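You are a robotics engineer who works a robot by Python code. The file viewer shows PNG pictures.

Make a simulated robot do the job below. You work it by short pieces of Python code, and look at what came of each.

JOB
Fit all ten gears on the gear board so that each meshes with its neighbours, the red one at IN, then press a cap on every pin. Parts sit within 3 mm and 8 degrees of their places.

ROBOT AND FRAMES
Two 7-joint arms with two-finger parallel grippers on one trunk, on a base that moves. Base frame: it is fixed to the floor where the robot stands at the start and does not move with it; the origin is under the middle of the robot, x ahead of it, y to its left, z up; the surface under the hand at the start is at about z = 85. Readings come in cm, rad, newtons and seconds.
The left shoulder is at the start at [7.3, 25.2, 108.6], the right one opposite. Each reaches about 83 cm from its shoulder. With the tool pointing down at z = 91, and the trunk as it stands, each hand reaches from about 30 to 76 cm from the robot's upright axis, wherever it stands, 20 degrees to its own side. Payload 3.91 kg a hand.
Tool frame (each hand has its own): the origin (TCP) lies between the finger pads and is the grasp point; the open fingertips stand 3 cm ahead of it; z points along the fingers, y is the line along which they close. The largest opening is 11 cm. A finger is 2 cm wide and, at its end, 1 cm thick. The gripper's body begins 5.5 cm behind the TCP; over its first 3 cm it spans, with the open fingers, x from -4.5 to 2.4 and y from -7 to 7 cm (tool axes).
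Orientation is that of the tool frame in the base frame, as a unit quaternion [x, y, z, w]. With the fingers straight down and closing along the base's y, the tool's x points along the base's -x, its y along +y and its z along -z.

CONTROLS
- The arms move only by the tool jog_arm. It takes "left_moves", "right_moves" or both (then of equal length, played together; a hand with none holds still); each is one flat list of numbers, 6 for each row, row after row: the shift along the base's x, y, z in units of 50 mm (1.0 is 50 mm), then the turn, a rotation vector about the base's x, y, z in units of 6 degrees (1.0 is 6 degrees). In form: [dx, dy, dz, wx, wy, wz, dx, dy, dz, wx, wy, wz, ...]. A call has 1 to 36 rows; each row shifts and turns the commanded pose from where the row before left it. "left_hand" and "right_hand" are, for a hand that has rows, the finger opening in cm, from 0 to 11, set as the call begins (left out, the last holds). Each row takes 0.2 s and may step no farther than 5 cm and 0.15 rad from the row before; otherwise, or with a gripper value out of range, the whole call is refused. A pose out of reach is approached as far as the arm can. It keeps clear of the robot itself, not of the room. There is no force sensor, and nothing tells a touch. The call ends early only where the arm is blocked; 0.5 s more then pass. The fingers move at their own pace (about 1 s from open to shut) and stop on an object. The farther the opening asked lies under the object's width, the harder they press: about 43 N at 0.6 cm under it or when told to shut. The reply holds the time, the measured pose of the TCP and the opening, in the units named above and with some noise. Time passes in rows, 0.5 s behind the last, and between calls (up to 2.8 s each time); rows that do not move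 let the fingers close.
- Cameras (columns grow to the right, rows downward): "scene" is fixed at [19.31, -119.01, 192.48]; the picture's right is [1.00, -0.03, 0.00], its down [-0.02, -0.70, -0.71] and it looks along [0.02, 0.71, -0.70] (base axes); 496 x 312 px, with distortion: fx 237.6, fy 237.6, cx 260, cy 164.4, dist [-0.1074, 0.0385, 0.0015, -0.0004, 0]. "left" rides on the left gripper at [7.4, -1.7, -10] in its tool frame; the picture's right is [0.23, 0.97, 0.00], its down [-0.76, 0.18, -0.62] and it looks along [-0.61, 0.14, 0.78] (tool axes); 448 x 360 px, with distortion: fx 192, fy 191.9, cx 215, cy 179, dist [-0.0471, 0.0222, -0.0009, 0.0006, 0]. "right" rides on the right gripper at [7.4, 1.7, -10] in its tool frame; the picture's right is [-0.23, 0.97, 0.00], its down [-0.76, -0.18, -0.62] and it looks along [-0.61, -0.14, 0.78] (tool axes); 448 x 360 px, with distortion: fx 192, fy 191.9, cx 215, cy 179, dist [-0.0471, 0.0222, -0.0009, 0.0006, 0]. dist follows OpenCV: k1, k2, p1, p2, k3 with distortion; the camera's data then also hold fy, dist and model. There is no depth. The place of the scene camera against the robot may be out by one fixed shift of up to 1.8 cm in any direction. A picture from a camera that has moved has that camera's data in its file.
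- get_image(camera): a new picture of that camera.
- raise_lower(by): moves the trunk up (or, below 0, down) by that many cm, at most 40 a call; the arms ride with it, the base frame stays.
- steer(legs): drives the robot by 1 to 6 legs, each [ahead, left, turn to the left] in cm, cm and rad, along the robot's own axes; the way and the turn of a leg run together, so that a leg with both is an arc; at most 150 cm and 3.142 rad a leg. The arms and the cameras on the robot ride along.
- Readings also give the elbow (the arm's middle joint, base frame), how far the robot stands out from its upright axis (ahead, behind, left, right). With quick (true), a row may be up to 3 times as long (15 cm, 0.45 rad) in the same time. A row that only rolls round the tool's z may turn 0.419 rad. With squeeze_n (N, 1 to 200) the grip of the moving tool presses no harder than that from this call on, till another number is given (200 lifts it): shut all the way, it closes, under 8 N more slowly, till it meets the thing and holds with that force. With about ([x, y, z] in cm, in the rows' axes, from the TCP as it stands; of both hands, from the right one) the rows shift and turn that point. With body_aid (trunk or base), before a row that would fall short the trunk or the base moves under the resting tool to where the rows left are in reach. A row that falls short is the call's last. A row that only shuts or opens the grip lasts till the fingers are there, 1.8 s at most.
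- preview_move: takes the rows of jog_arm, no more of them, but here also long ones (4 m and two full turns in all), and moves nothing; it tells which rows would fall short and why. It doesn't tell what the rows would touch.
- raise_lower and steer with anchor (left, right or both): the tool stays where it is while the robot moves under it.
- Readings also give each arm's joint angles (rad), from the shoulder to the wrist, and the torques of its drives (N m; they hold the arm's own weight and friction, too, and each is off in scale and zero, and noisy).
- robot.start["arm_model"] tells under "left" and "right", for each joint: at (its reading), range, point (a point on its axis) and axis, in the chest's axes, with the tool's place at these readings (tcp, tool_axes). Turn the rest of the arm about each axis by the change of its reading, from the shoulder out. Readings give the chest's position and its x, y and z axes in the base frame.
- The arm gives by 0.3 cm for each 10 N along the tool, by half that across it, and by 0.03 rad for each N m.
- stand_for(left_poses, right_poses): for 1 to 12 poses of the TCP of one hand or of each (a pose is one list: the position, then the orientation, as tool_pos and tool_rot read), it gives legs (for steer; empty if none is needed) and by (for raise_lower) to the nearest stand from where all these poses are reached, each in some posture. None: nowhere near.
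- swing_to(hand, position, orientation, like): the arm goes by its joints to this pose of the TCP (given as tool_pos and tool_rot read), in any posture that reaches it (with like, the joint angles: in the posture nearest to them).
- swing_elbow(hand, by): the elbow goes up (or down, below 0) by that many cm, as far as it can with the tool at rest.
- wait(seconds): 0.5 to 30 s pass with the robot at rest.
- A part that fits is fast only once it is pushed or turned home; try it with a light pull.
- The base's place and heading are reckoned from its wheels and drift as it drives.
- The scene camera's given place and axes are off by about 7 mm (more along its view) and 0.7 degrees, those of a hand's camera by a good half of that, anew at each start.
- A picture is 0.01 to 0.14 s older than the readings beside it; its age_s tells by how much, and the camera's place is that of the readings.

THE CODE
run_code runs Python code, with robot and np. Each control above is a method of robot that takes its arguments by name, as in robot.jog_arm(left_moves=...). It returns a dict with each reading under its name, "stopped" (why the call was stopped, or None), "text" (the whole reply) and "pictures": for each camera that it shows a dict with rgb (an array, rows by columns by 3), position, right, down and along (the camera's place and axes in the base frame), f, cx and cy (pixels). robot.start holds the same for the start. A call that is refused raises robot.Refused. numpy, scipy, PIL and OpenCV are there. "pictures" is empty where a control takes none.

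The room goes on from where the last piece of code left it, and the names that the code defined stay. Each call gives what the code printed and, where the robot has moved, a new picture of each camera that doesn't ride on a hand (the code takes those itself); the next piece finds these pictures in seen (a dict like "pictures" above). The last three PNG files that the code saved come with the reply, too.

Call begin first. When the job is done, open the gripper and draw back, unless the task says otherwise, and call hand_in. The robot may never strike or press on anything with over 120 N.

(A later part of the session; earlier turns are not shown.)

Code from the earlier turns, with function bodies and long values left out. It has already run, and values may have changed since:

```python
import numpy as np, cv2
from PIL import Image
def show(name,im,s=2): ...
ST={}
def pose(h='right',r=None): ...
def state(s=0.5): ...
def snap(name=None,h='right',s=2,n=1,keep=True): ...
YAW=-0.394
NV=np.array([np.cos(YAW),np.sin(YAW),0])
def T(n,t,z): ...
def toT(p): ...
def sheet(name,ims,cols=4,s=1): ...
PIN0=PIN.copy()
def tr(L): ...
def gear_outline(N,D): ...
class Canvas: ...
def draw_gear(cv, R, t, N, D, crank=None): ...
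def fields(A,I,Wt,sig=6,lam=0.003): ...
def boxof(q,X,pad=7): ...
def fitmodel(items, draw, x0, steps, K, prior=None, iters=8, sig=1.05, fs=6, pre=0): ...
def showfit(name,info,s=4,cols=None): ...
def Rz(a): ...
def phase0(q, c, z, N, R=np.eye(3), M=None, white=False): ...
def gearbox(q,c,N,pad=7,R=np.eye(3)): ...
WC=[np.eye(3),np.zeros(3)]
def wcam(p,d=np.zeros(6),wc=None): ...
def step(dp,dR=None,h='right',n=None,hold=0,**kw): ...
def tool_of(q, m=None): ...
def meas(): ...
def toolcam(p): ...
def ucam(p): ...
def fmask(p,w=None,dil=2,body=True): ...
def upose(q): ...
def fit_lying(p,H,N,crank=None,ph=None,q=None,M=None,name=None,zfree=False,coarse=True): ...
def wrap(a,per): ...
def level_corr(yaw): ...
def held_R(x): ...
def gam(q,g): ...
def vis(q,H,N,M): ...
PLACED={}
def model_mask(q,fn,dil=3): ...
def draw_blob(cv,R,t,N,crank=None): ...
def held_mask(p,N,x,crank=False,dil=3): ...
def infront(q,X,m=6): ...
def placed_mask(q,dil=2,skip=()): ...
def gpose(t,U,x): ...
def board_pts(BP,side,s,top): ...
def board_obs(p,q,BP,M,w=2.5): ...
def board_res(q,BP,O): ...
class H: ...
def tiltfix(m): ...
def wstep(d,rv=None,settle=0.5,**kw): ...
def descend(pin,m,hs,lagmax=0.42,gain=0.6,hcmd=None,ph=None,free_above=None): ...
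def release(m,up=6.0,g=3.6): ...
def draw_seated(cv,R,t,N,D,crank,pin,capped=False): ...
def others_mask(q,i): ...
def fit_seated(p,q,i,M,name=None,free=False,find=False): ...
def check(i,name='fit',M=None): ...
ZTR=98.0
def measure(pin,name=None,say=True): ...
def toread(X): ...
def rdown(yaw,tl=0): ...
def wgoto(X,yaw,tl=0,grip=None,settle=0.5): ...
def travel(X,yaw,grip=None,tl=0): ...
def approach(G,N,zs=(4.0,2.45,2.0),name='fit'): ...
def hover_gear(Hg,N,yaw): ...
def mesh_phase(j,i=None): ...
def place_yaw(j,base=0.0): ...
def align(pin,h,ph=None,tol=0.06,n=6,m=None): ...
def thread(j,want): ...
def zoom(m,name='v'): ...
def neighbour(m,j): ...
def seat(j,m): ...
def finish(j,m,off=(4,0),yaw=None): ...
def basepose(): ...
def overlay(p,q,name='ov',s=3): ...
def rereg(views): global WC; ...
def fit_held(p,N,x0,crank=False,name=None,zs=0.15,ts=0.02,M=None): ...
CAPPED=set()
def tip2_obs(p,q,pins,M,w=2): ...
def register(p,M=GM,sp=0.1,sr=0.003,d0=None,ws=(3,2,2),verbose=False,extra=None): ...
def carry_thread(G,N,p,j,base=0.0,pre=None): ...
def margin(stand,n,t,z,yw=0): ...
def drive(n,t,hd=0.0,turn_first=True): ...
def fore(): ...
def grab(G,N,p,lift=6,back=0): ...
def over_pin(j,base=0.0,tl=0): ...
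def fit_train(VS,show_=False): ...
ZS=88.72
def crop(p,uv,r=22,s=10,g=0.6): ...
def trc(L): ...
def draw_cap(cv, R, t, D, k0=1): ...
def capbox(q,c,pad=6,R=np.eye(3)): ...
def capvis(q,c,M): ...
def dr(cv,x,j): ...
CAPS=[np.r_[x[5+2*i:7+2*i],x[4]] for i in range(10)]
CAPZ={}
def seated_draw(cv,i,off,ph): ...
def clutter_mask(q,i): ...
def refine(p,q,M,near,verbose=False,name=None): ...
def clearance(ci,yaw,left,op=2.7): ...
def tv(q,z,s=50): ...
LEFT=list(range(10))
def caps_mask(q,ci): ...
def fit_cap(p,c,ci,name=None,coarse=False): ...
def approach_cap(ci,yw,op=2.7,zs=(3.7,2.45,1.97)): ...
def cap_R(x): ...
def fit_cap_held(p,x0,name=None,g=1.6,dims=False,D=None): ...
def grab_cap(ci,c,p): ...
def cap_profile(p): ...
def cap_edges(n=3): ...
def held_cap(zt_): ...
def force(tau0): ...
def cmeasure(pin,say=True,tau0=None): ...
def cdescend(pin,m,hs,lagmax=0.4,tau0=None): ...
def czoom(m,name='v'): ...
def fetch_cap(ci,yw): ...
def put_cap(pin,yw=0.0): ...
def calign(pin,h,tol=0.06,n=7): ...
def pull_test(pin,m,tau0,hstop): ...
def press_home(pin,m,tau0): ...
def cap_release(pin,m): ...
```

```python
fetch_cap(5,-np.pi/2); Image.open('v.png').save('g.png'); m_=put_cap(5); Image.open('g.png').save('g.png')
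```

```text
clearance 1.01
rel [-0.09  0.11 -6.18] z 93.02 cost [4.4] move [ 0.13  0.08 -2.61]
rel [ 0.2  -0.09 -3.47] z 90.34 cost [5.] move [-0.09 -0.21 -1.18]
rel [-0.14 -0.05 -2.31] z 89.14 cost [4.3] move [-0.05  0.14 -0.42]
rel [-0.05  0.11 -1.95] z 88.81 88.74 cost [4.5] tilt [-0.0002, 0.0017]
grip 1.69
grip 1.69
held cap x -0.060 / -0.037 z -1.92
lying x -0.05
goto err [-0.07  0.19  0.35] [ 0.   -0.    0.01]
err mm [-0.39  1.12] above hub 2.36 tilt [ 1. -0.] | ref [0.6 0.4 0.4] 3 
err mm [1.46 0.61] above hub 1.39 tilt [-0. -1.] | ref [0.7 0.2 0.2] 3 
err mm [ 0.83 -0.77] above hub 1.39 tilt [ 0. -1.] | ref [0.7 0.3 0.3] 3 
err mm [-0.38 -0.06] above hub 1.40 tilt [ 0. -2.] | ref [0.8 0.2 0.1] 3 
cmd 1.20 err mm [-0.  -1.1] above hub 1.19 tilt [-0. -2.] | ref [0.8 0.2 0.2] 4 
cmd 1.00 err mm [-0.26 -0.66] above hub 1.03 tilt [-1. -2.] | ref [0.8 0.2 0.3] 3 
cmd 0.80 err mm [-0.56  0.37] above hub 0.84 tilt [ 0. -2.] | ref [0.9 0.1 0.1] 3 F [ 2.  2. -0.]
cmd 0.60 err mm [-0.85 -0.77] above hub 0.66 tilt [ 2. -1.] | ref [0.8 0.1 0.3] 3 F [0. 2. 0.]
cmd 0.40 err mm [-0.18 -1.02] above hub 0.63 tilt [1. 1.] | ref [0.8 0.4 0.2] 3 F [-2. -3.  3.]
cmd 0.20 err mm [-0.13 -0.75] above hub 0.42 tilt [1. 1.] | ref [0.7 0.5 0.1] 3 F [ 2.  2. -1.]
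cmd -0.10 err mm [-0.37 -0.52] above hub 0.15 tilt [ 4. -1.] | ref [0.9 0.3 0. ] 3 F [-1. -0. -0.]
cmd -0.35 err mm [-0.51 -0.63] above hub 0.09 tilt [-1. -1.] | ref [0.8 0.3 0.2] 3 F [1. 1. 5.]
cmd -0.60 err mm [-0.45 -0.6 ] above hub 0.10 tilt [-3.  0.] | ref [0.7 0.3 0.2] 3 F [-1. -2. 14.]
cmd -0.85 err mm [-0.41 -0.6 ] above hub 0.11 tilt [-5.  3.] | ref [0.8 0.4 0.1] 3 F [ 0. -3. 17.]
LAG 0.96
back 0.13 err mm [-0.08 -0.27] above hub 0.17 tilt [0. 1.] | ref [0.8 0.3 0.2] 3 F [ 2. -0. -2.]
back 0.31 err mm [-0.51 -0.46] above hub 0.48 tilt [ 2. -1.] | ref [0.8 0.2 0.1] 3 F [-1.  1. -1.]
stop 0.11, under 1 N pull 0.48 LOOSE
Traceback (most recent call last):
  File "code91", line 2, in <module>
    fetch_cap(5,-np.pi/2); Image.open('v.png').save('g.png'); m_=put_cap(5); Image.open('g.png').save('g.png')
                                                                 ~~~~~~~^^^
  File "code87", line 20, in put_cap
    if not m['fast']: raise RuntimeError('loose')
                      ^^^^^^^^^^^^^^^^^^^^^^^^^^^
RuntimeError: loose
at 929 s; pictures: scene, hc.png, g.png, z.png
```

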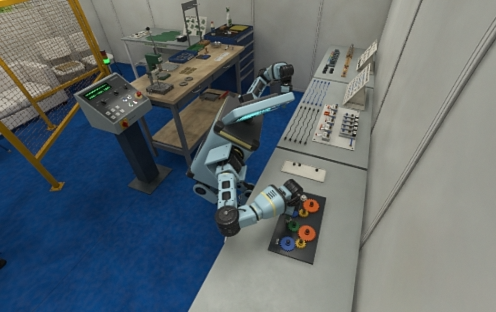

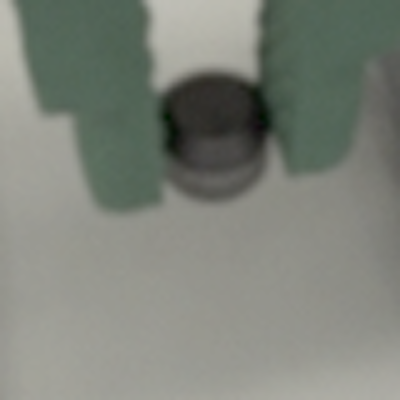

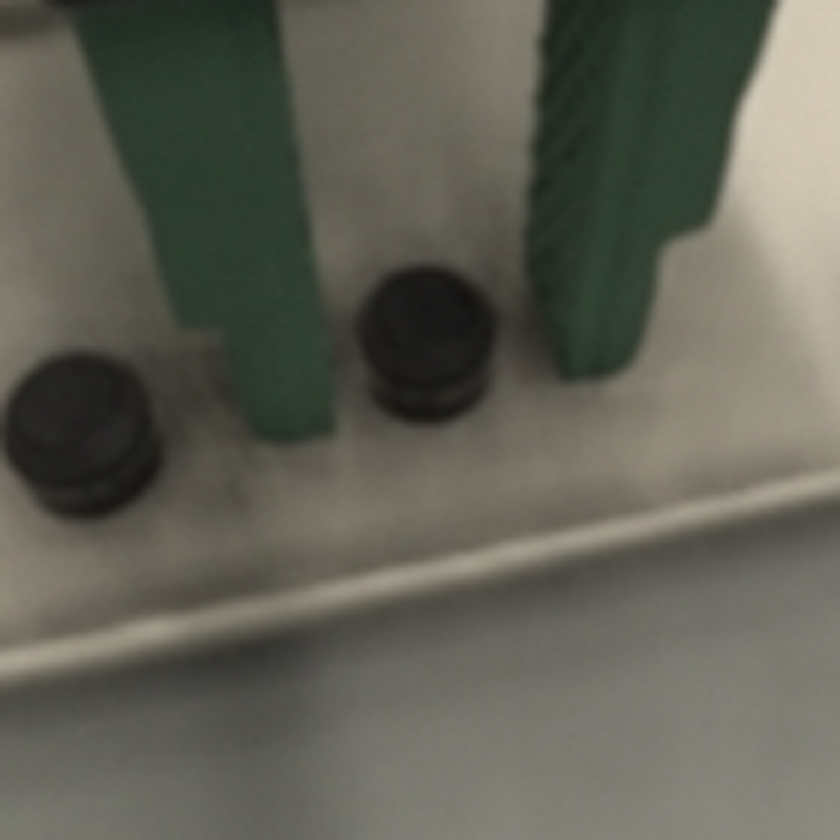

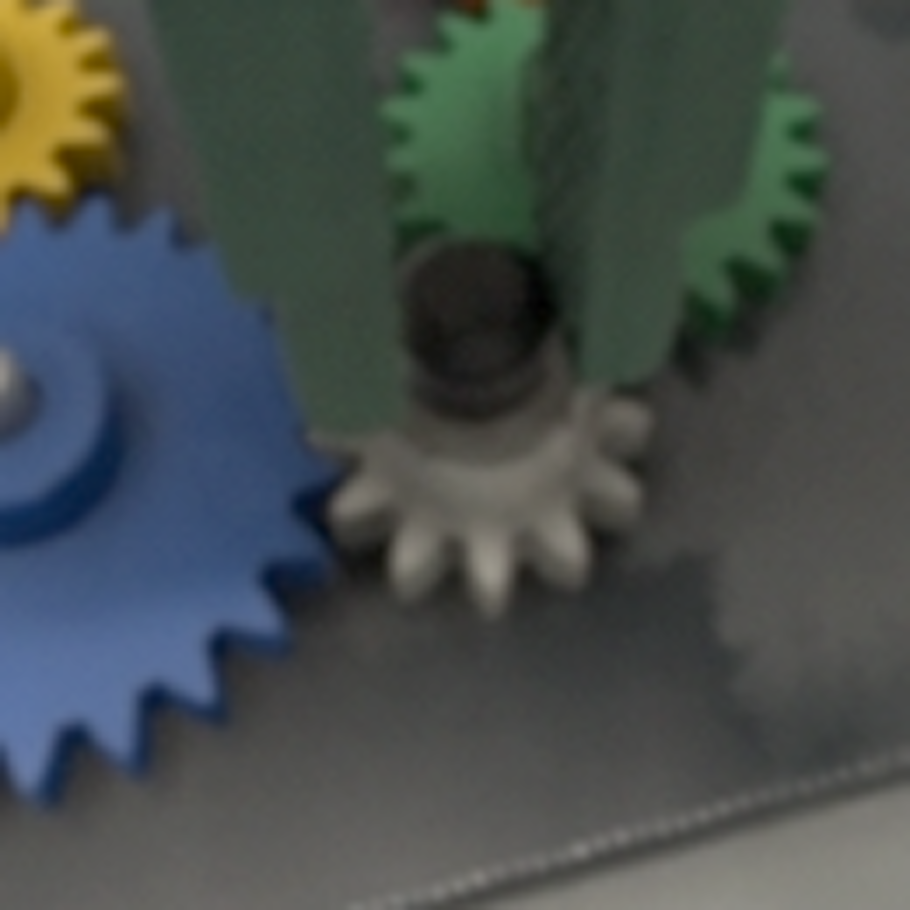

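```python
def pull_test(pin,m,tau0,hstop,start=-0.1):
    hc=m['hcmd']
    for k,h in enumerate([hstop-0.4]+list(hstop+np.arange(start,0.55,0.08))):
        wstep([0,0,h-hc]); hc=h
        if k==0: continue
        F=force(tau0)[2]; state(0.5); F=0.5*(F+force(tau0)[2])
        print('back %.2f F %.1f'%(h,F),end=' '); m=cmeasure(pin); m['hcmd']=hc
        if F<-3.2 or m['h']>hstop+0.16: break
    m['hstop']=hstop; m['fast']=m['h']<hstop+0.16; print('stop %.2f, under %.0f N pull %.2f'%(hstop,-F,m['h']),'FAST' if m['fast'] else 'LOOSE')
    return m
m_=cmeasure(5); m_['hcmd']=0.31
m_=cdescend(5,m_,[0.15]); tau0=np.array(ST['right_joint torques'])
m_=press_home(5,m_,tau0)
if m_['fast']: cap_release(5,m_); p=snap('v',keep=False)
```

```text
err mm [-0.51 -0.45] above hub 0.48 tilt [ 2. -1.] | ref [0.8 0.2 0.1] 3 
cmd 0.15 err mm [-0.36 -0.45] above hub 0.29 tilt [ 0. -1.] | ref [0.7 0.4 0.2] 3 
cmd -0.10 err mm [-0.38 -0.51] above hub 0.11 tilt [ 1. -2.] | ref [0.8 0.4 0.2] 3 F [ 0. -2.  3.]
cmd -0.35 err mm [-0.28 -0.56] above hub 0.11 tilt [ 0. -1.] | ref [0.9 0.5 0.1] 3 F [-1. -2.  6.]
cmd -0.60 err mm [-0.47 -0.52] above hub 0.08 tilt [-0. -4.] | ref [0.8 0.4 0.2] 3 F [-1. -2. 11.]
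cmd -0.85 err mm [-0.42 -0.48] above hub 0.09 tilt [-2. -4.] | ref [0.8 0.3 0.1] 3 F [-1. -1. 17.]
LAG 0.94
back -0.01 F 1.0 err mm [-0.57 -0.39] above hub 0.13 tilt [ 3. -1.] | ref [0.8 0.2 0.1] 3 
back 0.07 F 0.1 err mm [-0.48  0.07] above hub 0.15 tilt [ 1. -2.] | ref [0.7 0.6 0.1] 3 
back 0.15 F -0.8 err mm [-0.69 -0.24] above hub 0.23 tilt [ 3. -1.] | ref [0.7 0.2 0.3] 3 
back 0.23 F -0.4 err mm [-0.51 -0.15] above hub 0.27 tilt [ 3. -1.] | ref [0.8 0.4 0. ] 3 
stop 0.09, under 0 N pull 0.27 LOOSE
at 941 s; pictures: scene
```

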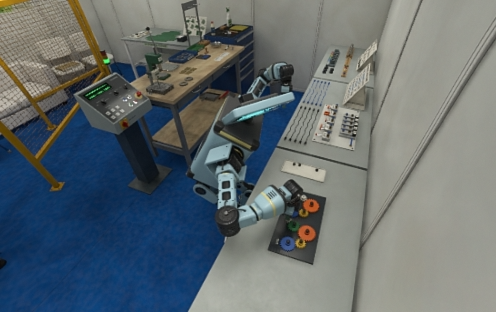

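```python
wstep([0,0,0.7]); wstep([0,0,1.5]); m_=cmeasure(5); czoom(m_,'a')
travel(T(52,-7,98),YAW); xold=H.x.copy(); p=held_cap(xold[2]); print(xold,ST['right_grip_width'])
show('hc',(255*(p['rgb'][100:180,180:260][::-1,::-1]/255.)**0.6).astype(np.uint8),8)
pin=5
travel(np.r_[PIN0[pin],ZS+2.2+1.4-H.x[2]]-H.x[0]*NV,YAW)
m_=calign(pin,1.45)
m_=cdescend(pin,m_,[1.2,1.0]); tau0=np.array(ST['right_joint torques'])
m_=cdescend(pin,m_,[0.8,0.6,0.4,0.2],lagmax=0.45,tau0=tau0)
if m_['h']<0.62:
    m_=cdescend(pin,m_,[-0.1,-0.4,-0.7,-1.0,-1.25],lagmax=1.3,tau0=tau0); czoom(m_,'z')
    m_=pull_test(pin,m_,tau0,m_['h'])
```

```text
err mm [ 1.15 -1.68] above hub 2.58 tilt [ 0. -0.] | ref [0.6 0.6 0.3] 4 
goto err [ 0.35 -0.12 -0.01] [ 0.    0.   -0.01]
held cap x -0.050 / -0.037 z -1.92
[-0.06 -0.01 -1.92] 1.69
goto err [-0.24  0.2   0.18] [0. 0. 0.]
err mm [-2.72  0.78] above hub 1.89 tilt [-3.  2.] | ref [0.7 0.2 0.3] 3 
err mm [-0.12 -0.36] above hub 1.48 tilt [-3.  2.] | ref [0.7 0.2 0.3] 3 
cmd 1.20 err mm [-0.17 -0.38] above hub 1.15 tilt [-3.  2.] | ref [0.9 0.3 0.1] 3 
cmd 1.00 err mm [ 0.1  -1.44] above hub 1.02 tilt [-3.  2.] | ref [0.7 0.1 0.3] 3 
cmd 0.80 err mm [-0.18 -0.41] above hub 0.82 tilt [-3.  1.] | ref [ 0.8 -0.   0.2] 3 F [ 0. -1. -0.]
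cmd 0.60 err mm [-0.17  0.09] above hub 0.53 tilt [-2.  1.] | ref [0.8 0.2 0.2] 3 F [-1. -2.  1.]
cmd 0.40 err mm [-0.28  0.01] above hub 0.41 tilt [-2.  1.] | ref [0.7 0.1 0.3] 3 F [ 1.  0. -1.]
cmd 0.20 err mm [-0.27  0.13] above hub 0.16 tilt [-1. -1.] | ref [0.7 0.4 0.2] 3 F [1. 1. 1.]
cmd -0.10 err mm [-0.25  0.22] above hub 0.10 tilt [-2. -3.] | ref [0.8 0.2 0.1] 3 F [0. 1. 5.]
cmd -0.40 err mm [-0.36  0.09] above hub 0.09 tilt [-4. -3.] | ref [0.7 0.3 0.3] 3 F [-2.  0. 13.]
cmd -0.70 err mm [-0.23  0.2 ] above hub 0.12 tilt [-3. -1.] | ref [ 0.8  0.6 -0. ] 3 F [-3. -1. 17.]
cmd -1.00 err mm [-0.24  0.18] above hub 0.10 tilt [-4. -1.] | ref [0.9 0.3 0. ] 3 F [-6. -3. 24.]
cmd -1.25 err mm [-0.44  0.13] above hub 0.07 tilt [-10.   2.] | ref [0.7 0.2 0.2] 3 F [-3. -4. 29.]
LAG 1.32
back -0.03 F 2.9 err mm [-0.1  -0.08] above hub 0.15 tilt [-4.  4.] | ref [ 0.9  0.2 -0. ] 3 
back 0.05 F 3.0 err mm [-0.1  -0.11] above hub 0.15 tilt [-3.  2.] | ref [0.8 0.3 0. ] 3 
back 0.13 F 0.1 err mm [-0.1  -0.08] above hub 0.14 tilt [-1. -2.] | ref [0.8 0.  0.2] 3 
back 0.21 F -4.5 err mm [-0.18 -0.13] above hub 0.15 tilt [ 3. -1.] | ref [0.7 0.3 0.2] 3 
stop 0.07, under 5 N pull 0.15 FAST
at 969 s; pictures: scene, a.png, hc.png, z.png
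```

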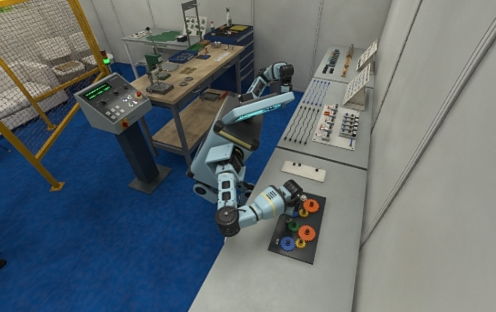

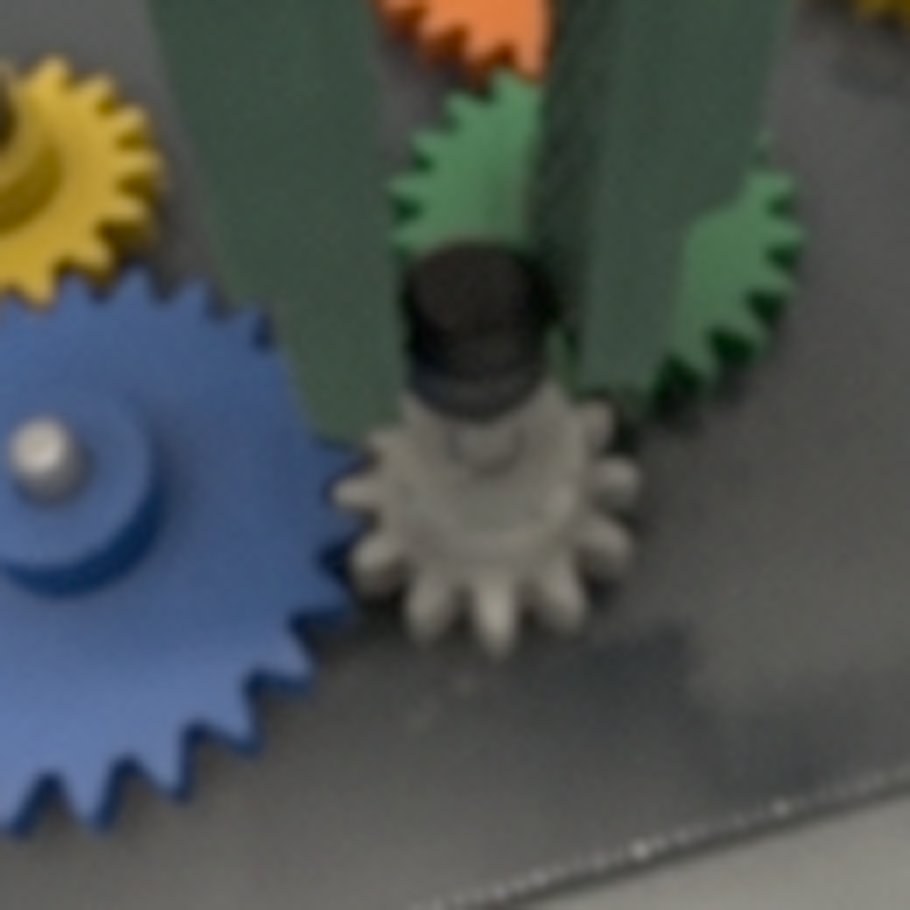

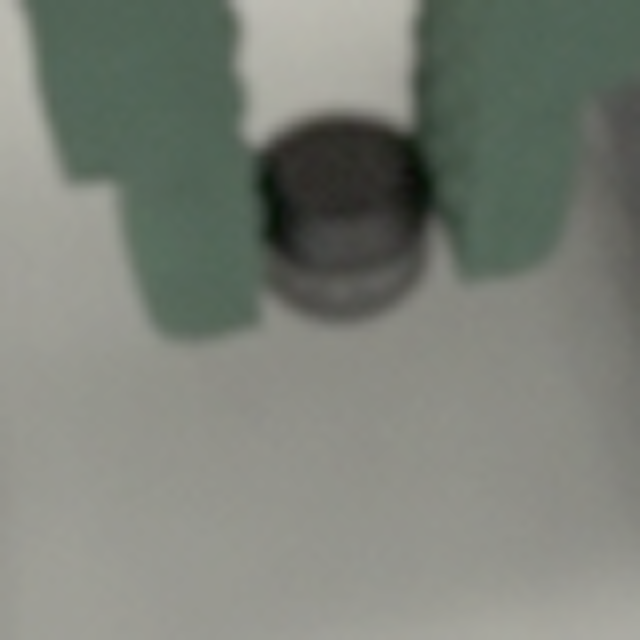

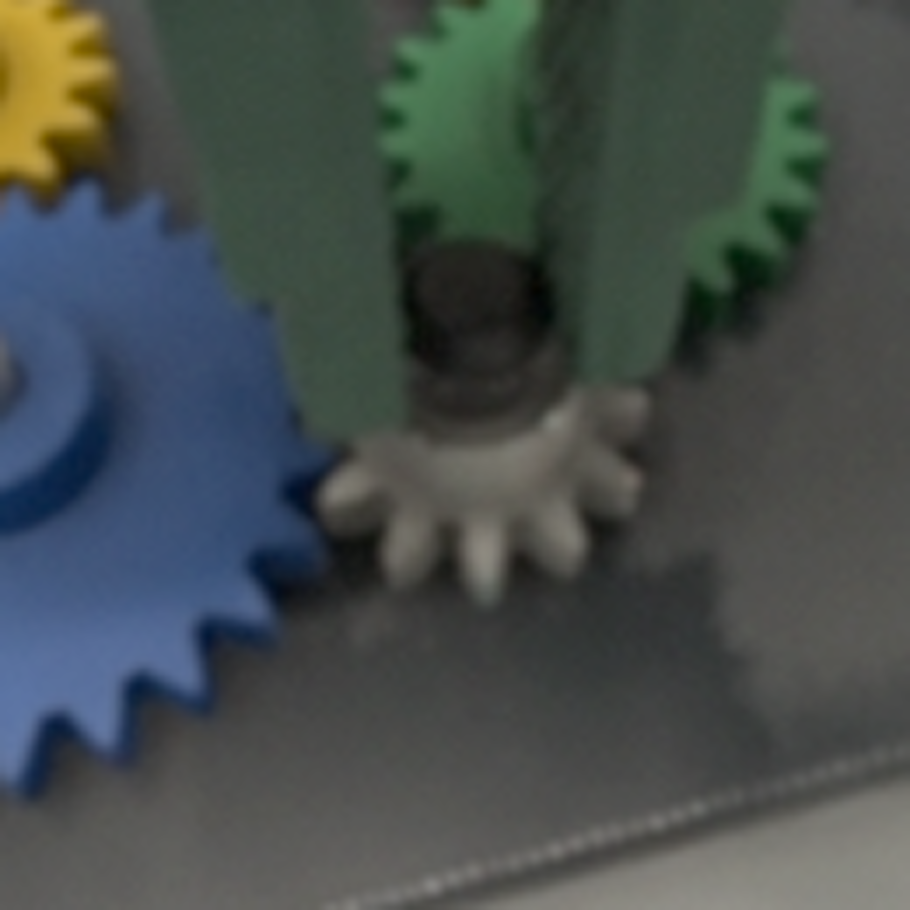

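```python
def Favg(tau0,n=4):
    o=[]
    for i in range(n): state(0.5); o.append(force(tau0)[2])
    return np.mean(o),np.std(o)
print(Favg(tau0)); hs=m_['hstop']; hc=m_['hcmd']
for k in range(2):
    wstep([0,0,0.05]); hc+=0.05; F=Favg(tau0); print('cmd %.2f'%hc,F,end=' '); m_=cmeasure(5); m_['hcmd']=hc; m_['hstop']=hs
    if F[0]<-4.5: break
```

```text
(np.float64(-2.95917270265002), np.float64(0.3082432941808377))
cmd 0.26 (np.float64(-4.208623774233574), np.float64(0.3965342013304618)) err mm [-0.08 -0.06] above hub 0.16 tilt [ 1. -2.] | ref [0.8 0.2 0.2] 3 
cmd 0.31 (np.float64(-3.684114021831821), np.float64(0.27651116561740374)) err mm [-0.08 -0.05] above hub 0.16 tilt [ 1. -3.] | ref [0.8 0.1 0.1] 3
at 977 s; pictures: scene
```

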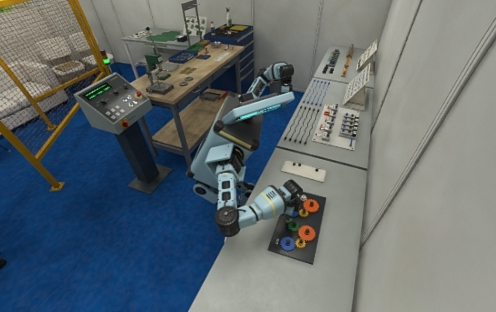

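```python
cap_release(5,m_)
def pull_test(pin,m,tau0,hstop,free_lag):
    hc=m['hcmd']; n0=hstop+0.07-free_lag; held=0
    for k,h in enumerate([n0-0.5]+list(n0+np.arange(-0.08,0.45,0.06))):
        wstep([0,0,h-hc]); hc=h
        if k==0: continue
        F=Favg(tau0,3)[0]; m=cmeasure(pin,say=False); m['hcmd']=hc; print('back %.2f F %.1f h %.2f'%(h,F,m['h']))
        if m['h']>hstop+0.16 or F<-4.5 or (F<-3.3 and h>n0+0.12): break
    m['hstop']=hstop; m['fast']=m['h']<hstop+0.13 and F<-3; print('stop %.2f, under %.1f N pull %.2f'%(hstop,-F,m['h']),'FAST' if m['fast'] else 'LOOSE'); m['n0']=n0
    return m
def put_cap(pin,yw=0.0):
    global m_,tau0
    travel(np.r_[PIN0[pin],ZS+2.2+1.4-H.x[2]]-H.x[0]*Rz(YAW+yw)[:,0],YAW+yw)
    m_=calign(pin,1.45)
    m_=cdescend(pin,m_,[1.2,1.0]); tau0=np.array(ST['right_joint torques']); state(0.5); tau0=0.5*(tau0+ST['right_joint torques'])
    m_=cdescend(pin,m_,[0.8,0.6,0.4,0.25],lagmax=0.45,tau0=tau0); fl=m_['h']-m_['hcmd']
    if m_['h']>0.62: czoom(m_); raise RuntimeError('cap did not find the pin')
    m_=cdescend(pin,m_,[-0.1,-0.45,-0.8,-1.15],lagmax=1.3,tau0=tau0); czoom(m_,'z')
    if m_['h']>0.27: raise RuntimeError('cap stands high')
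    m_=pull_test(pin,m_,tau0,m_['h'],fl)
    if not m_['fast']: raise RuntimeError('loose')
    cap_release(pin,m_); snap('v',keep=False)
fetch_cap(7,-np.pi/2); put_cap(4)
```

```text
clearance 1.26
goto err [-0.23  0.07  0.26] [-0.01  0.    0.  ]
rel [-0.    0.04 -6.2 ] z 93.03 cost [4.9] move [ 0.05 -0.02 -2.62]
rel [-0.01 -0.02 -3.56] z 90.40 cost [4.8] move [-0.02 -0.01 -1.24]
rel [ 0.01 -0.04 -2.46] z 89.29 cost [4.2] move [-0.04 -0.02 -0.57]
rel [ 0.   -0.06 -1.78] z 88.64 88.56 cost [4.6] tilt [0.0043, 0.0005]
grip 1.66
grip 1.66
goto err [-0.32  0.22 -0.4 ] [ 0.   -0.   -0.01]
held cap x 0.005 / 0.001 z -1.74
lying x 0.00
goto err [-0.17 -0.08  0.42] [0. 0. 0.]
err mm [1.57 0.96] above hub 2.34 tilt [ 2. -1.] | ref [0.9 0.7 0. ] 5 
err mm [ 0.55 -0.59] above hub 1.52 tilt [ 1. -1.] | ref [ 0.9  0.7 -0. ] 5 
err mm [-0.77  0.04] above hub 1.41 tilt [ 1. -1.] | ref [0.3 0.6 0.1] 5 
err mm [-0.41 -0.97] above hub 1.41 tilt [ 1. -1.] | ref [ 0.8  0.8 -0.1] 5 
err mm [0.22 0.4 ] above hub 1.40 tilt [ 1. -2.] | ref [0.8 0.5 0.1] 5 
cmd 1.20 err mm [1.08 0.77] above hub 1.25 tilt [ 1. -2.] | ref [0.8 0.5 0.1] 5 
cmd 1.00 err mm [0.13 0.38] above hub 1.05 tilt [ 0. -1.] | ref [ 0.9  0.7 -0. ] 5 
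cmd 0.80 err mm [ 0.47 -0.52] above hub 0.85 tilt [ 1. -2.] | ref [ 0.9  0.7 -0. ] 5 F [-0. -0.  1.]
cmd 0.60 err mm [-0.88  0.15] above hub 0.64 tilt [ 2. -4.] | ref [0.4 0.1 0.3] 5 F [-1. -1.  0.]
cmd 0.40 err mm [-0.67  0.05] above hub 0.39 tilt [ 2. -3.] | ref [0.3 0.2 0.3] 5 F [ 1.  1. -1.]
cmd 0.25 err mm [-0.66  0.03] above hub 0.25 tilt [ 1. -3.] | ref [0.2 0.3 0.3] 5 F [-0.  0. -0.]
cmd -0.10 err mm [-0.61 -0.1 ] above hub 0.05 tilt [ 1. -1.] | ref [ 0.5  0.8 -0.1] 5 F [ 1. -0.  2.]
cmd -0.45 err mm [-0.55 -0.2 ] above hub 0.04 tilt [-3.  2.] | ref [ 0.9  0.9 -0.1] 5 F [-0. -4. 10.]
cmd -0.80 err mm [-0.63 -0.1 ] above hub 0.03 tilt [-5.  1.] | ref [ 0.8  0.7 -0. ] 5 F [-1. -3. 21.]
cmd -1.15 err mm [-0.61 -0.13] above hub 0.03 tilt [-8.  3.] | ref [ 0.9  0.9 -0.1] 5 F [-1. -5. 27.]
back 0.01 F 6.1 h 0.04
back 0.07 F 4.1 h 0.08
back 0.13 F -0.0 h 0.08
back 0.19 F -3.3 h 0.08
back 0.25 F -6.7 h 0.08
stop 0.03, under 6.7 N pull 0.08 FAST
at 1035 s; pictures: scene, hc.png, z.png, v.png
```

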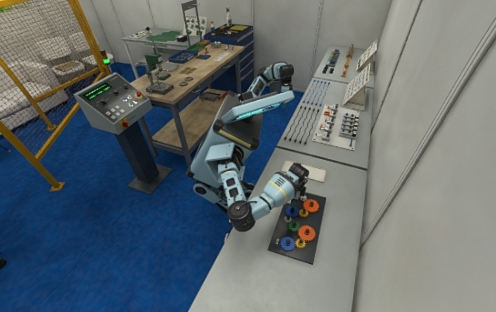

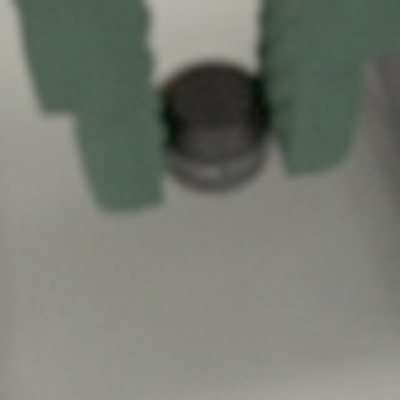

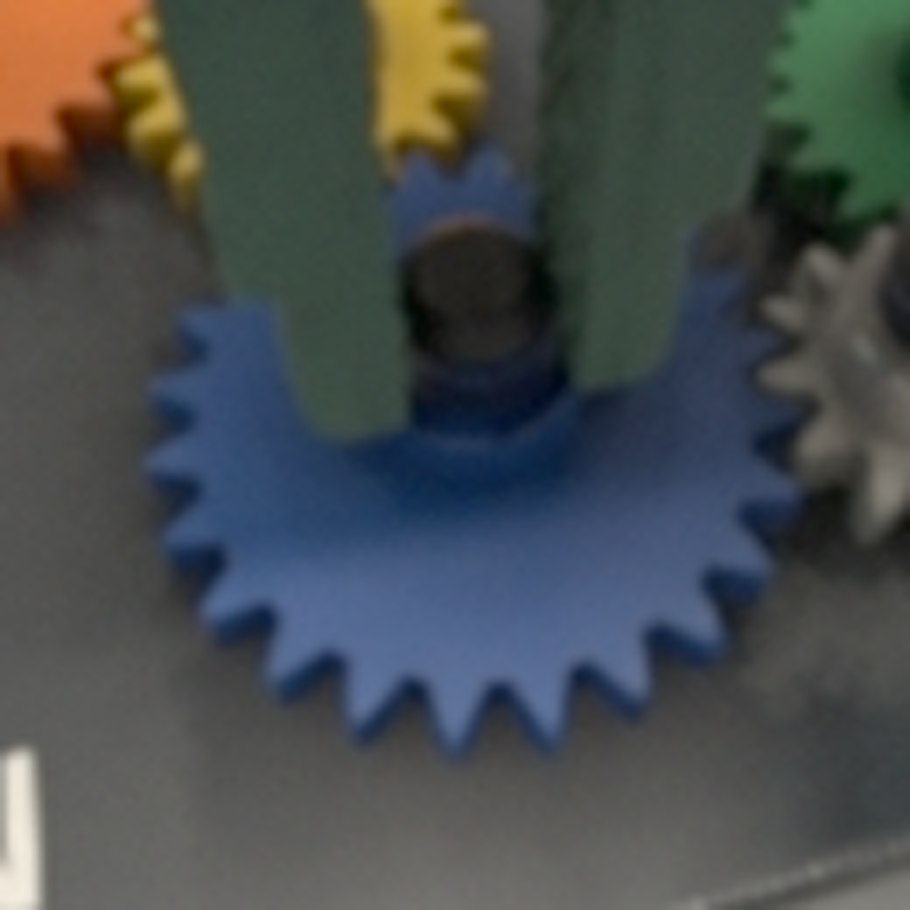

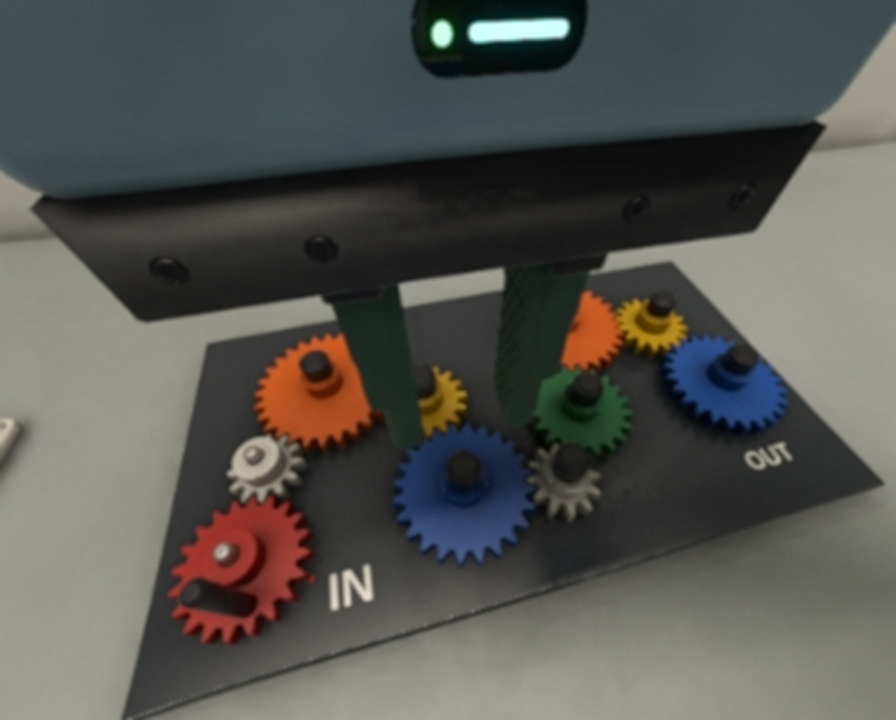

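```python
def fetch_cap(ci,yw,op=2.7):
    c,p=approach_cap(ci,yw,op=op,zs=(3.55,2.9,2.3,1.88))
    Image.open('v.png').save('g.png')
    t,U=upose(wcam(p)); r=U.T@(c-t)
    if abs(r[1])>0.3 or abs(r[0])>0.35 or not -2.1<r[2]<-1.6: raise RuntimeError('off')
    x0=grab_cap(ci,c,p)
    wgoto(T(52,-7,98),YAW); p=held_cap(x0[2]); print('lying x %.2f'%x0[0])
    if abs(H.x[0]-x0[0])>0.25: raise RuntimeError('cap moved in the hand')
print([round(float(clearance(1,a,LEFT,2.52)),2) for a in np.radians([-90,-85,-80,-75,-70])])
fetch_cap(1,np.radians(-80),2.52); put_cap(1)
```

```text
[0.36, 0.4, 0.41, 0.4, 0.35]
clearance 0.41
rel [ 0.05 -0.04 -5.9 ] z 92.82 cost [3.7] move [-0.05 -0.04 -2.41]
rel [ 0.14 -0.17 -3.59] z 90.44 cost [4.5] move [-0.16 -0.17 -0.68]
rel [-0.07  0.03 -2.89] z 89.73 cost [4.2] move [ 0.01  0.09 -0.57]
rel [-0.05  0.02 -2.42] z 89.32 cost [4.6] move [ 0.    0.06 -0.58]
rel [ 0.06  0.04 -1.82] z 88.68 88.69 cost [3.9] tilt [-0.0031, -0.0041]
grip 1.66
grip 1.66
held cap x 0.104 / 0.098 z -1.83
lying x 0.06
goto err [ 0.03 -0.31 -0.15] [-0.  0. -0.]
err mm [-0.48  2.2 ] above hub 2.14 tilt [-2. -2.] | ref [-0.6  0.3  0.5] 5 
err mm [-1.21  0.7 ] above hub 1.39 tilt [-6.  8.] | ref [-0.4  0.   1.9] 5 
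err mm [0.19 0.13] above hub 1.41 tilt [-4. -2.] | ref [-0.5 -0.1  1.7] 5 
cmd 1.20 err mm [1.07 0.5 ] above hub 1.27 tilt [-3. -2.] | ref [-0.4 -0.   1.8] 5 
cmd 1.00 err mm [ 0.02 -1.02] above hub 1.02 tilt [-4. -1.] | ref [-0.4 -0.1  2.1] 5 
cmd 0.80 err mm [-0.36 -0.02] above hub 0.82 tilt [-4. -3.] | ref [-0.5  0.   1.4] 5 F [ 1.  0. -0.]
cmd 0.60 err mm [-0.02  0.05] above hub 0.59 tilt [-3. -3.] | ref [-0.4 -0.1  1.5] 4 F [-1. -2.  2.]
cmd 0.40 err mm [0.19 0.13] above hub 0.36 tilt [-6. -2.] | ref [-0.4 -0.2  1.9] 4 F [2. 0. 2.]
cmd 0.25 err mm [0.2  0.14] above hub 0.18 tilt [-6. -4.] | ref [-0.4 -0.2  1.9] 4 F [3. 1. 2.]
cmd -0.10 err mm [0.2  0.06] above hub 0.13 tilt [-7. -4.] | ref [-0.3 -0.3  1.9] 4 F [3. 1. 6.]
cmd -0.45 err mm [0.17 0.06] above hub 0.13 tilt [-8. -1.] | ref [-0.3 -0.3  2.1] 4 F [ 1. -3. 15.]
cmd -0.80 err mm [0.21 0.06] above hub 0.14 tilt [-14.  -5.] | ref [-0.3 -0.3  2.1] 4 F [ 3. -3. 23.]
cmd -1.15 err mm [ 0.2  -0.01] above hub 0.13 tilt [-16.  -7.] | ref [-0.3 -0.3  2.1] 4 F [ 1. -2. 30.]
back 0.19 F 4.0 h 0.15
back 0.25 F 2.7 h 0.16
back 0.31 F 2.0 h 0.16
back 0.37 F 0.5 h 0.19
back 0.43 F -0.4 h 0.19
back 0.49 F -0.2 h 0.19
back 0.55 F -4.8 h 0.19
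stop 0.13, under 4.8 N pull 0.19 FAST
at 1090 s; pictures: scene, g.png, z.png, v.png
```

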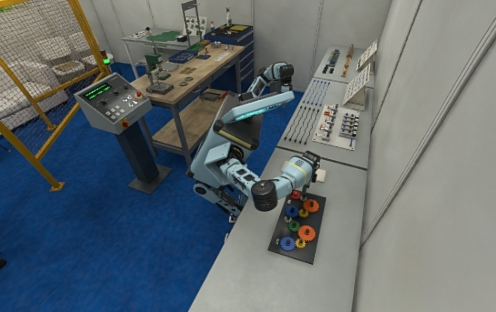

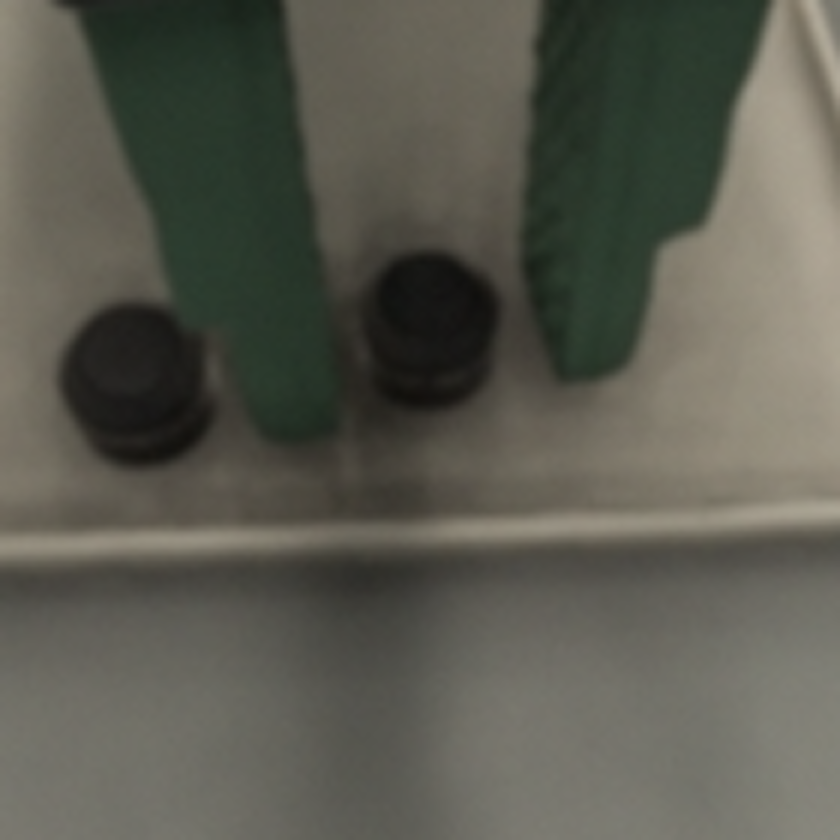

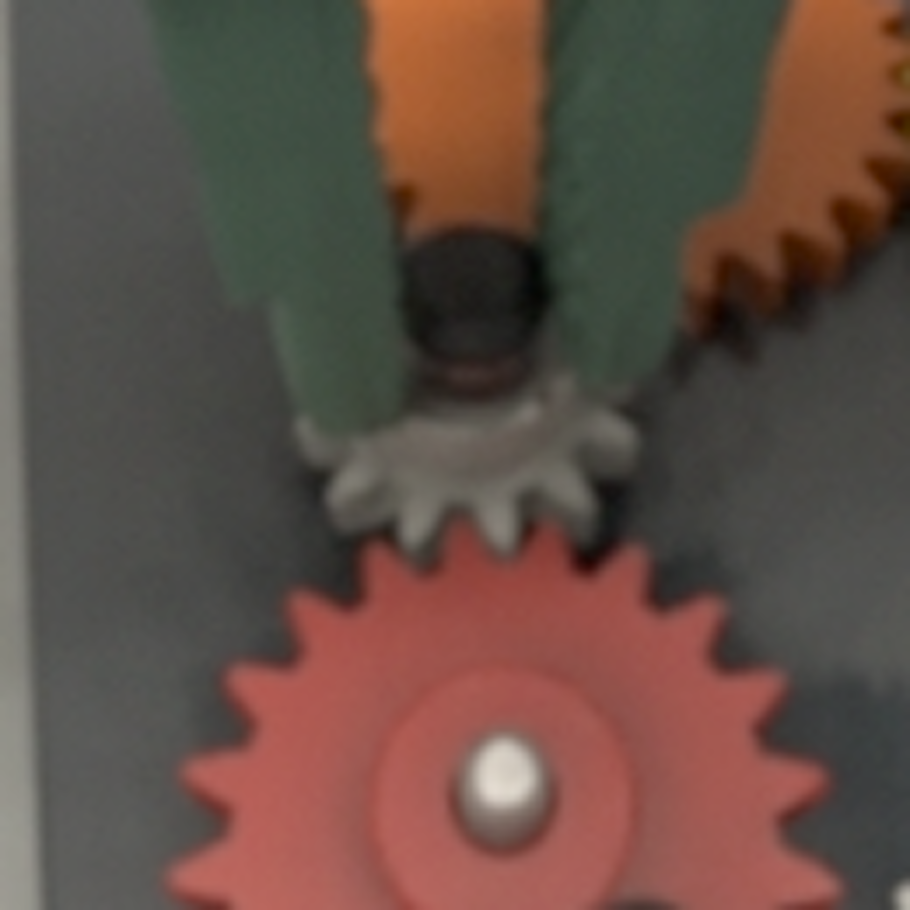

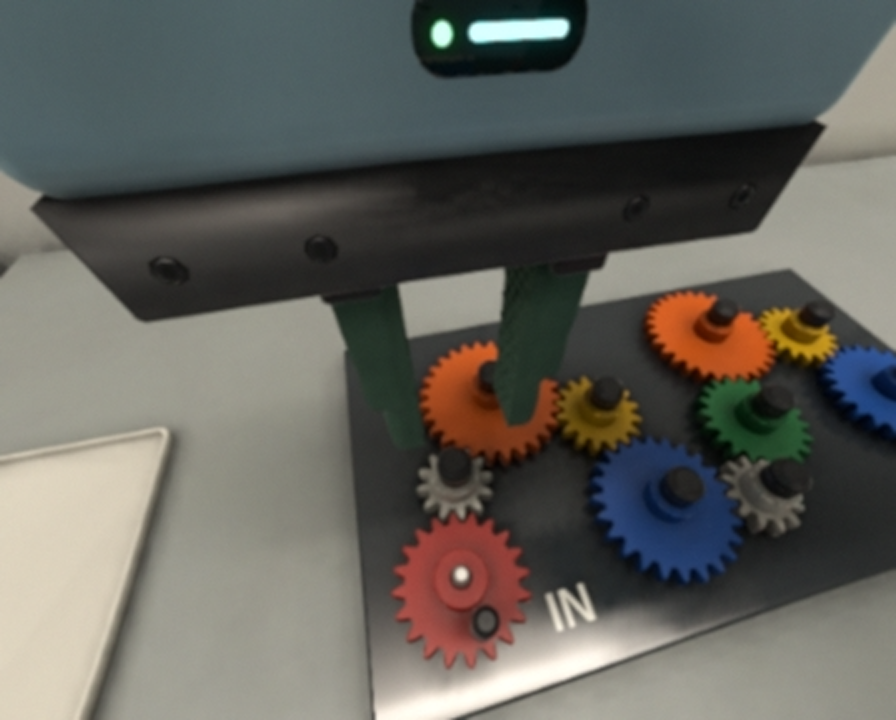

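```python
cy=wrap(PLACED[0]['crank']-np.pi-YAW,2*np.pi); print('crank yaw',cy)
fetch_cap(2,-np.pi/2,2.7); put_cap(0,float(np.clip(cy,-0.3,0.3)))
```

```text
crank yaw 0.2500758476675533
clearance 0.68
goto err [-0.34 -0.01  0.22] [-0.    0.    0.01]
rel [-0.21  0.02 -6.23] z 93.08 cost [4.2] move [-0.02  0.2  -2.67]
rel [ 0.14  0.05 -3.42] z 90.31 cost [5.1] move [ 0.03 -0.14 -0.55]
rel [ 0.07  0.06 -3.07] z 89.90 cost [4.7] move [ 0.04 -0.06 -0.74]
rel [-0.08  0.05 -2.08] z 88.99 cost [4.3] move [ 0.03  0.08 -0.25]
rel [ 0.09  0.07 -1.9 ] z 88.76 88.65 cost [4.9] tilt [-0.001, -0.0069]
grip 1.66
grip 1.66
goto err [ 0.2   0.25 -0.03] [-0.01  0.    0.  ]
held cap x 0.088 / 0.076 z -1.85
lying x 0.09
err mm [-0.27  1.04] above hub 1.92 tilt [-3.  5.] | ref [0.5 0.5 1. ] 4 
err mm [ 0.2  -0.45] above hub 1.43 tilt [-4.  5.] | ref [0.6 0.3 1.3] 4 
cmd 1.20 err mm [ 0.59 -1.32] above hub 1.23 tilt [-3.  5.] | ref [0.7 0.4 1.1] 4 
cmd 1.00 err mm [-0.36 -0.24] above hub 1.01 tilt [-3.  5.] | ref [0.7 0.7 0.6] 4 
cmd 0.80 err mm [-0.61 -0.13] above hub 0.81 tilt [-4.  4.] | ref [0.4 0.4 1.2] 4 F [ 2.  2. -3.]
cmd 0.60 err mm [ 0.32 -0.43] above hub 0.60 tilt [-6.  6.] | ref [0.5 0.3 1.6] 4 F [ 3. -1. -1.]
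cmd 0.40 err mm [-0.12 -0.03] above hub 0.30 tilt [-4.  5.] | ref [0.6 0.6 0.5] 4 F [ 3.  1. -1.]
cmd 0.25 err mm [ 0.03 -0.04] above hub 0.30 tilt [-6.  6.] | ref [0.6 0.6 0.5] 4 F [ 5. -0. -2.]
cmd -0.10 err mm [ 0.03 -0.22] above hub 0.07 tilt [-9.  6.] | ref [0.5 0.1 1.9] 4 F [4. 0. 1.]
cmd -0.45 err mm [-0.14 -0.14] above hub 0.03 tilt [-7.  6.] | ref [0.6 0.6 0.9] 4 F [ 2. -0.  7.]
cmd -0.80 err mm [-0.18 -0.09] above hub 0.03 tilt [-10.   3.] | ref [0.5 0.6 1. ] 4 F [ 3. -2. 17.]
cmd -1.15 err mm [-0.17 -0.23] above hub 0.03 tilt [-13.   4.] | ref [0.5 0.3 1.6] 4 F [ 3. -4. 24.]
back -0.03 F 0.8 h 0.11
back 0.03 F 0.7 h 0.11
back 0.09 F 0.9 h 0.11
back 0.15 F -0.5 h 0.10
back 0.21 F -2.7 h 0.10
back 0.27 F -5.1 h 0.10
stop 0.03, under 5.1 N pull 0.10 FAST
at 1141 s; pictures: scene, g.png, z.png, v.png
```

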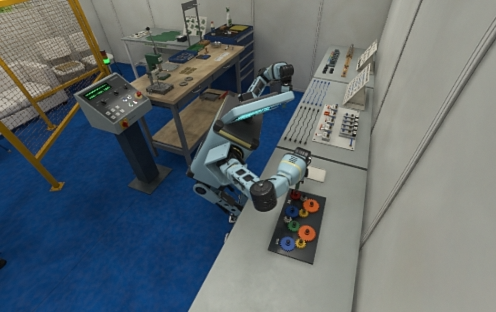

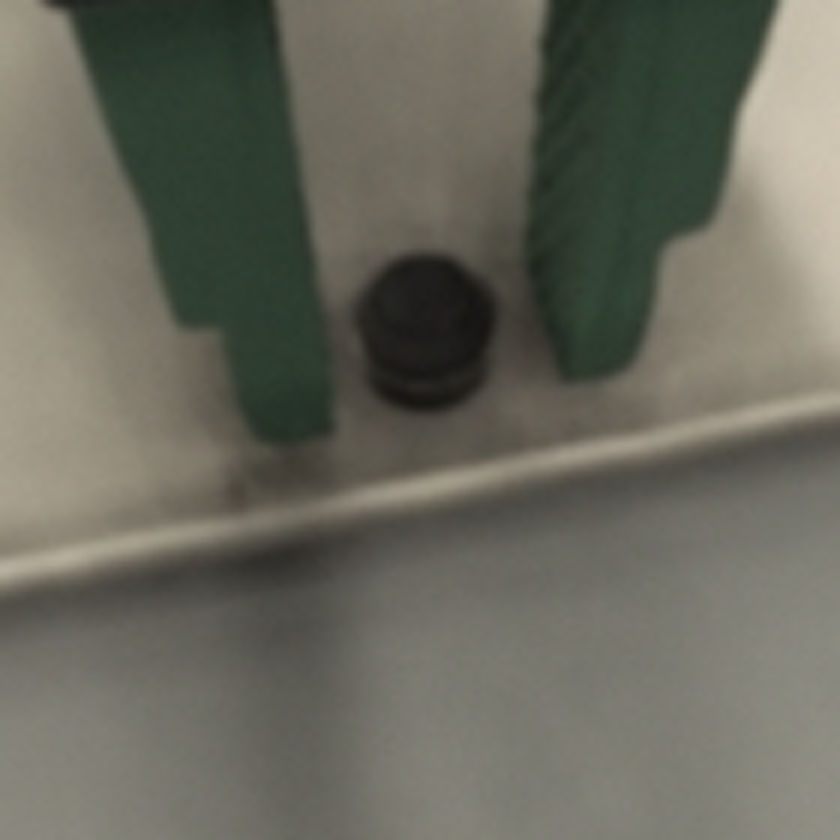

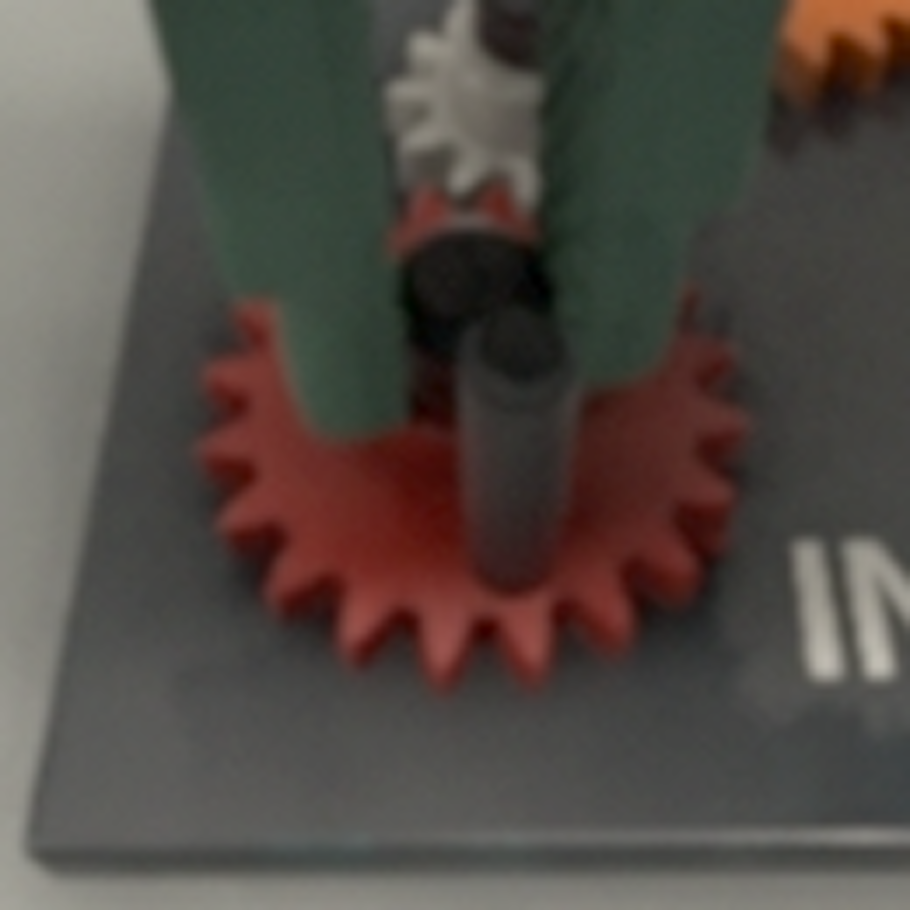

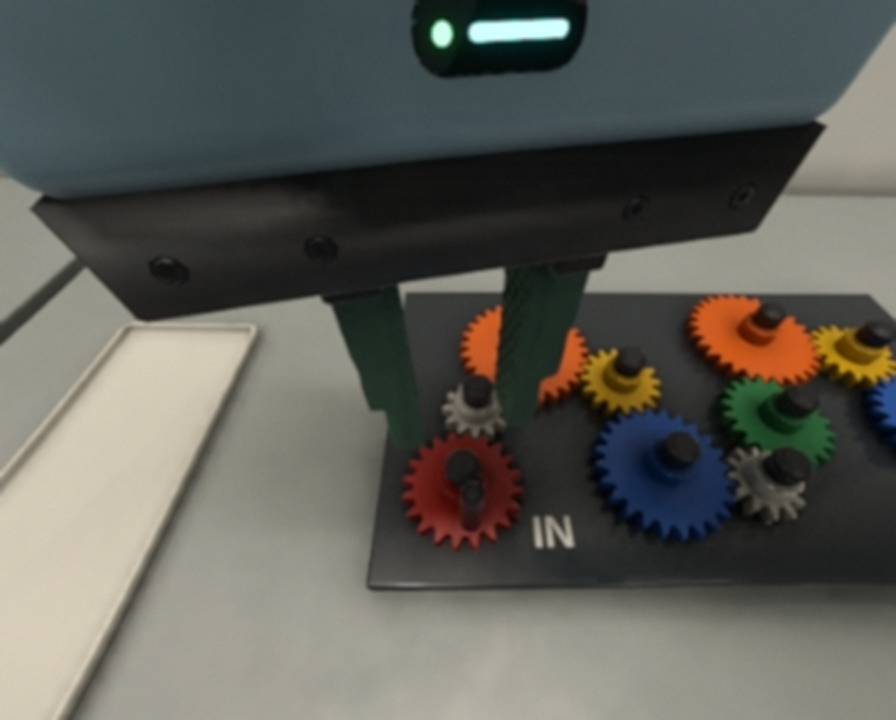

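```python
FIN=[]
for n,t,z,yw,tl,near in[(57,-21,98,0,0,1),(49,-24,98,0,-0.3,1),(50,-34,98,0,-0.35,5),(52,-45,98,0,-0.35,9),(57,-44,98,0,0,8),(57,-33,98,0,0,3),(58,-38,98,1.0,-0.2,6),(58,-28,98,1.1,-0.2,2),(58,-24,98,-1.2,-0.2,3),(60,-36,98,-1.2,-0.2,7),(55,-32,106,0,0.0,5)]:
    try: travel(T(n,t,z),YAW+yw,grip=11,tl=tl)
    except RuntimeError as e: print(str(e)[:200]); continue
    p=snap(); p['wc']=[WC[0].copy(),WC[1].copy()]; M=fmask(p); d,info=register(p,M); q,off,ids=refine(p,wcam(p,d),M,PIN0[near]); FIN.append((p,q)); print(toT(d[:3]*10).round(1),(off*10).round(1),ids)
sheet('v',[p['rgb'][:230][::-1,::-1] for p,q in FIN[:6]],2,2)
sheet('w',[p['rgb'][:230][::-1,::-1] for p,q in FIN[6:]],2,2)
```

```text
[-0.9  0.6 -0.4] [-0.3  0.5  0.5] [1, 0, 2, 3, 4]
goto err [-0.3  -0.22 -0.03] [-0. -0.  0.]
[-1.2 -0.6 -0.3] [ 0.4  0.6 -0.1] [1, 0, 2, 3, 4]
[-0.4  0.4 -0.8] [0.1 0.1 0. ] [5, 6, 4, 3, 7]
goto err [ 0.6  -0.02  0.36] [ 0. -0. -0.]
[-0.2 -0.5 -0.5] [ 0.4 -0.7 -0.3] [9, 8, 6, 7]
goto err [-0.4   0.01 -0.29] [-0.01  0.01  0.01]
[ 0.3 -0.4  0.1] [-0.1 -0.2 -0.2] [8, 9, 7, 6]
[ 1.1 -0.4 -0.1] [-0.1  0.3  0.6] [3, 4, 2, 5, 6]
[-0.3 -1.1 -0.8] [-0.3 -0.6  0.2] [6, 5, 7, 4, 3]
[-0.5  0.1 -0.5] [-0.2 -0.1  0.6] [2, 1, 3, 0, 4]
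[-0.4 -0.  -0.3] [0.2 0.  0.8] [3, 4, 2, 5, 6]
[1.9 0.7 0.2] [ 0.4  0.4 -0.1] [7, 8, 6, 9, 3]
[ 0.  -0.2 -0.1] [-0.9  0.8 -0.5] [5, 6, 4, 3, 7]
at 1168 s; pictures: scene, v.png, w.png
```

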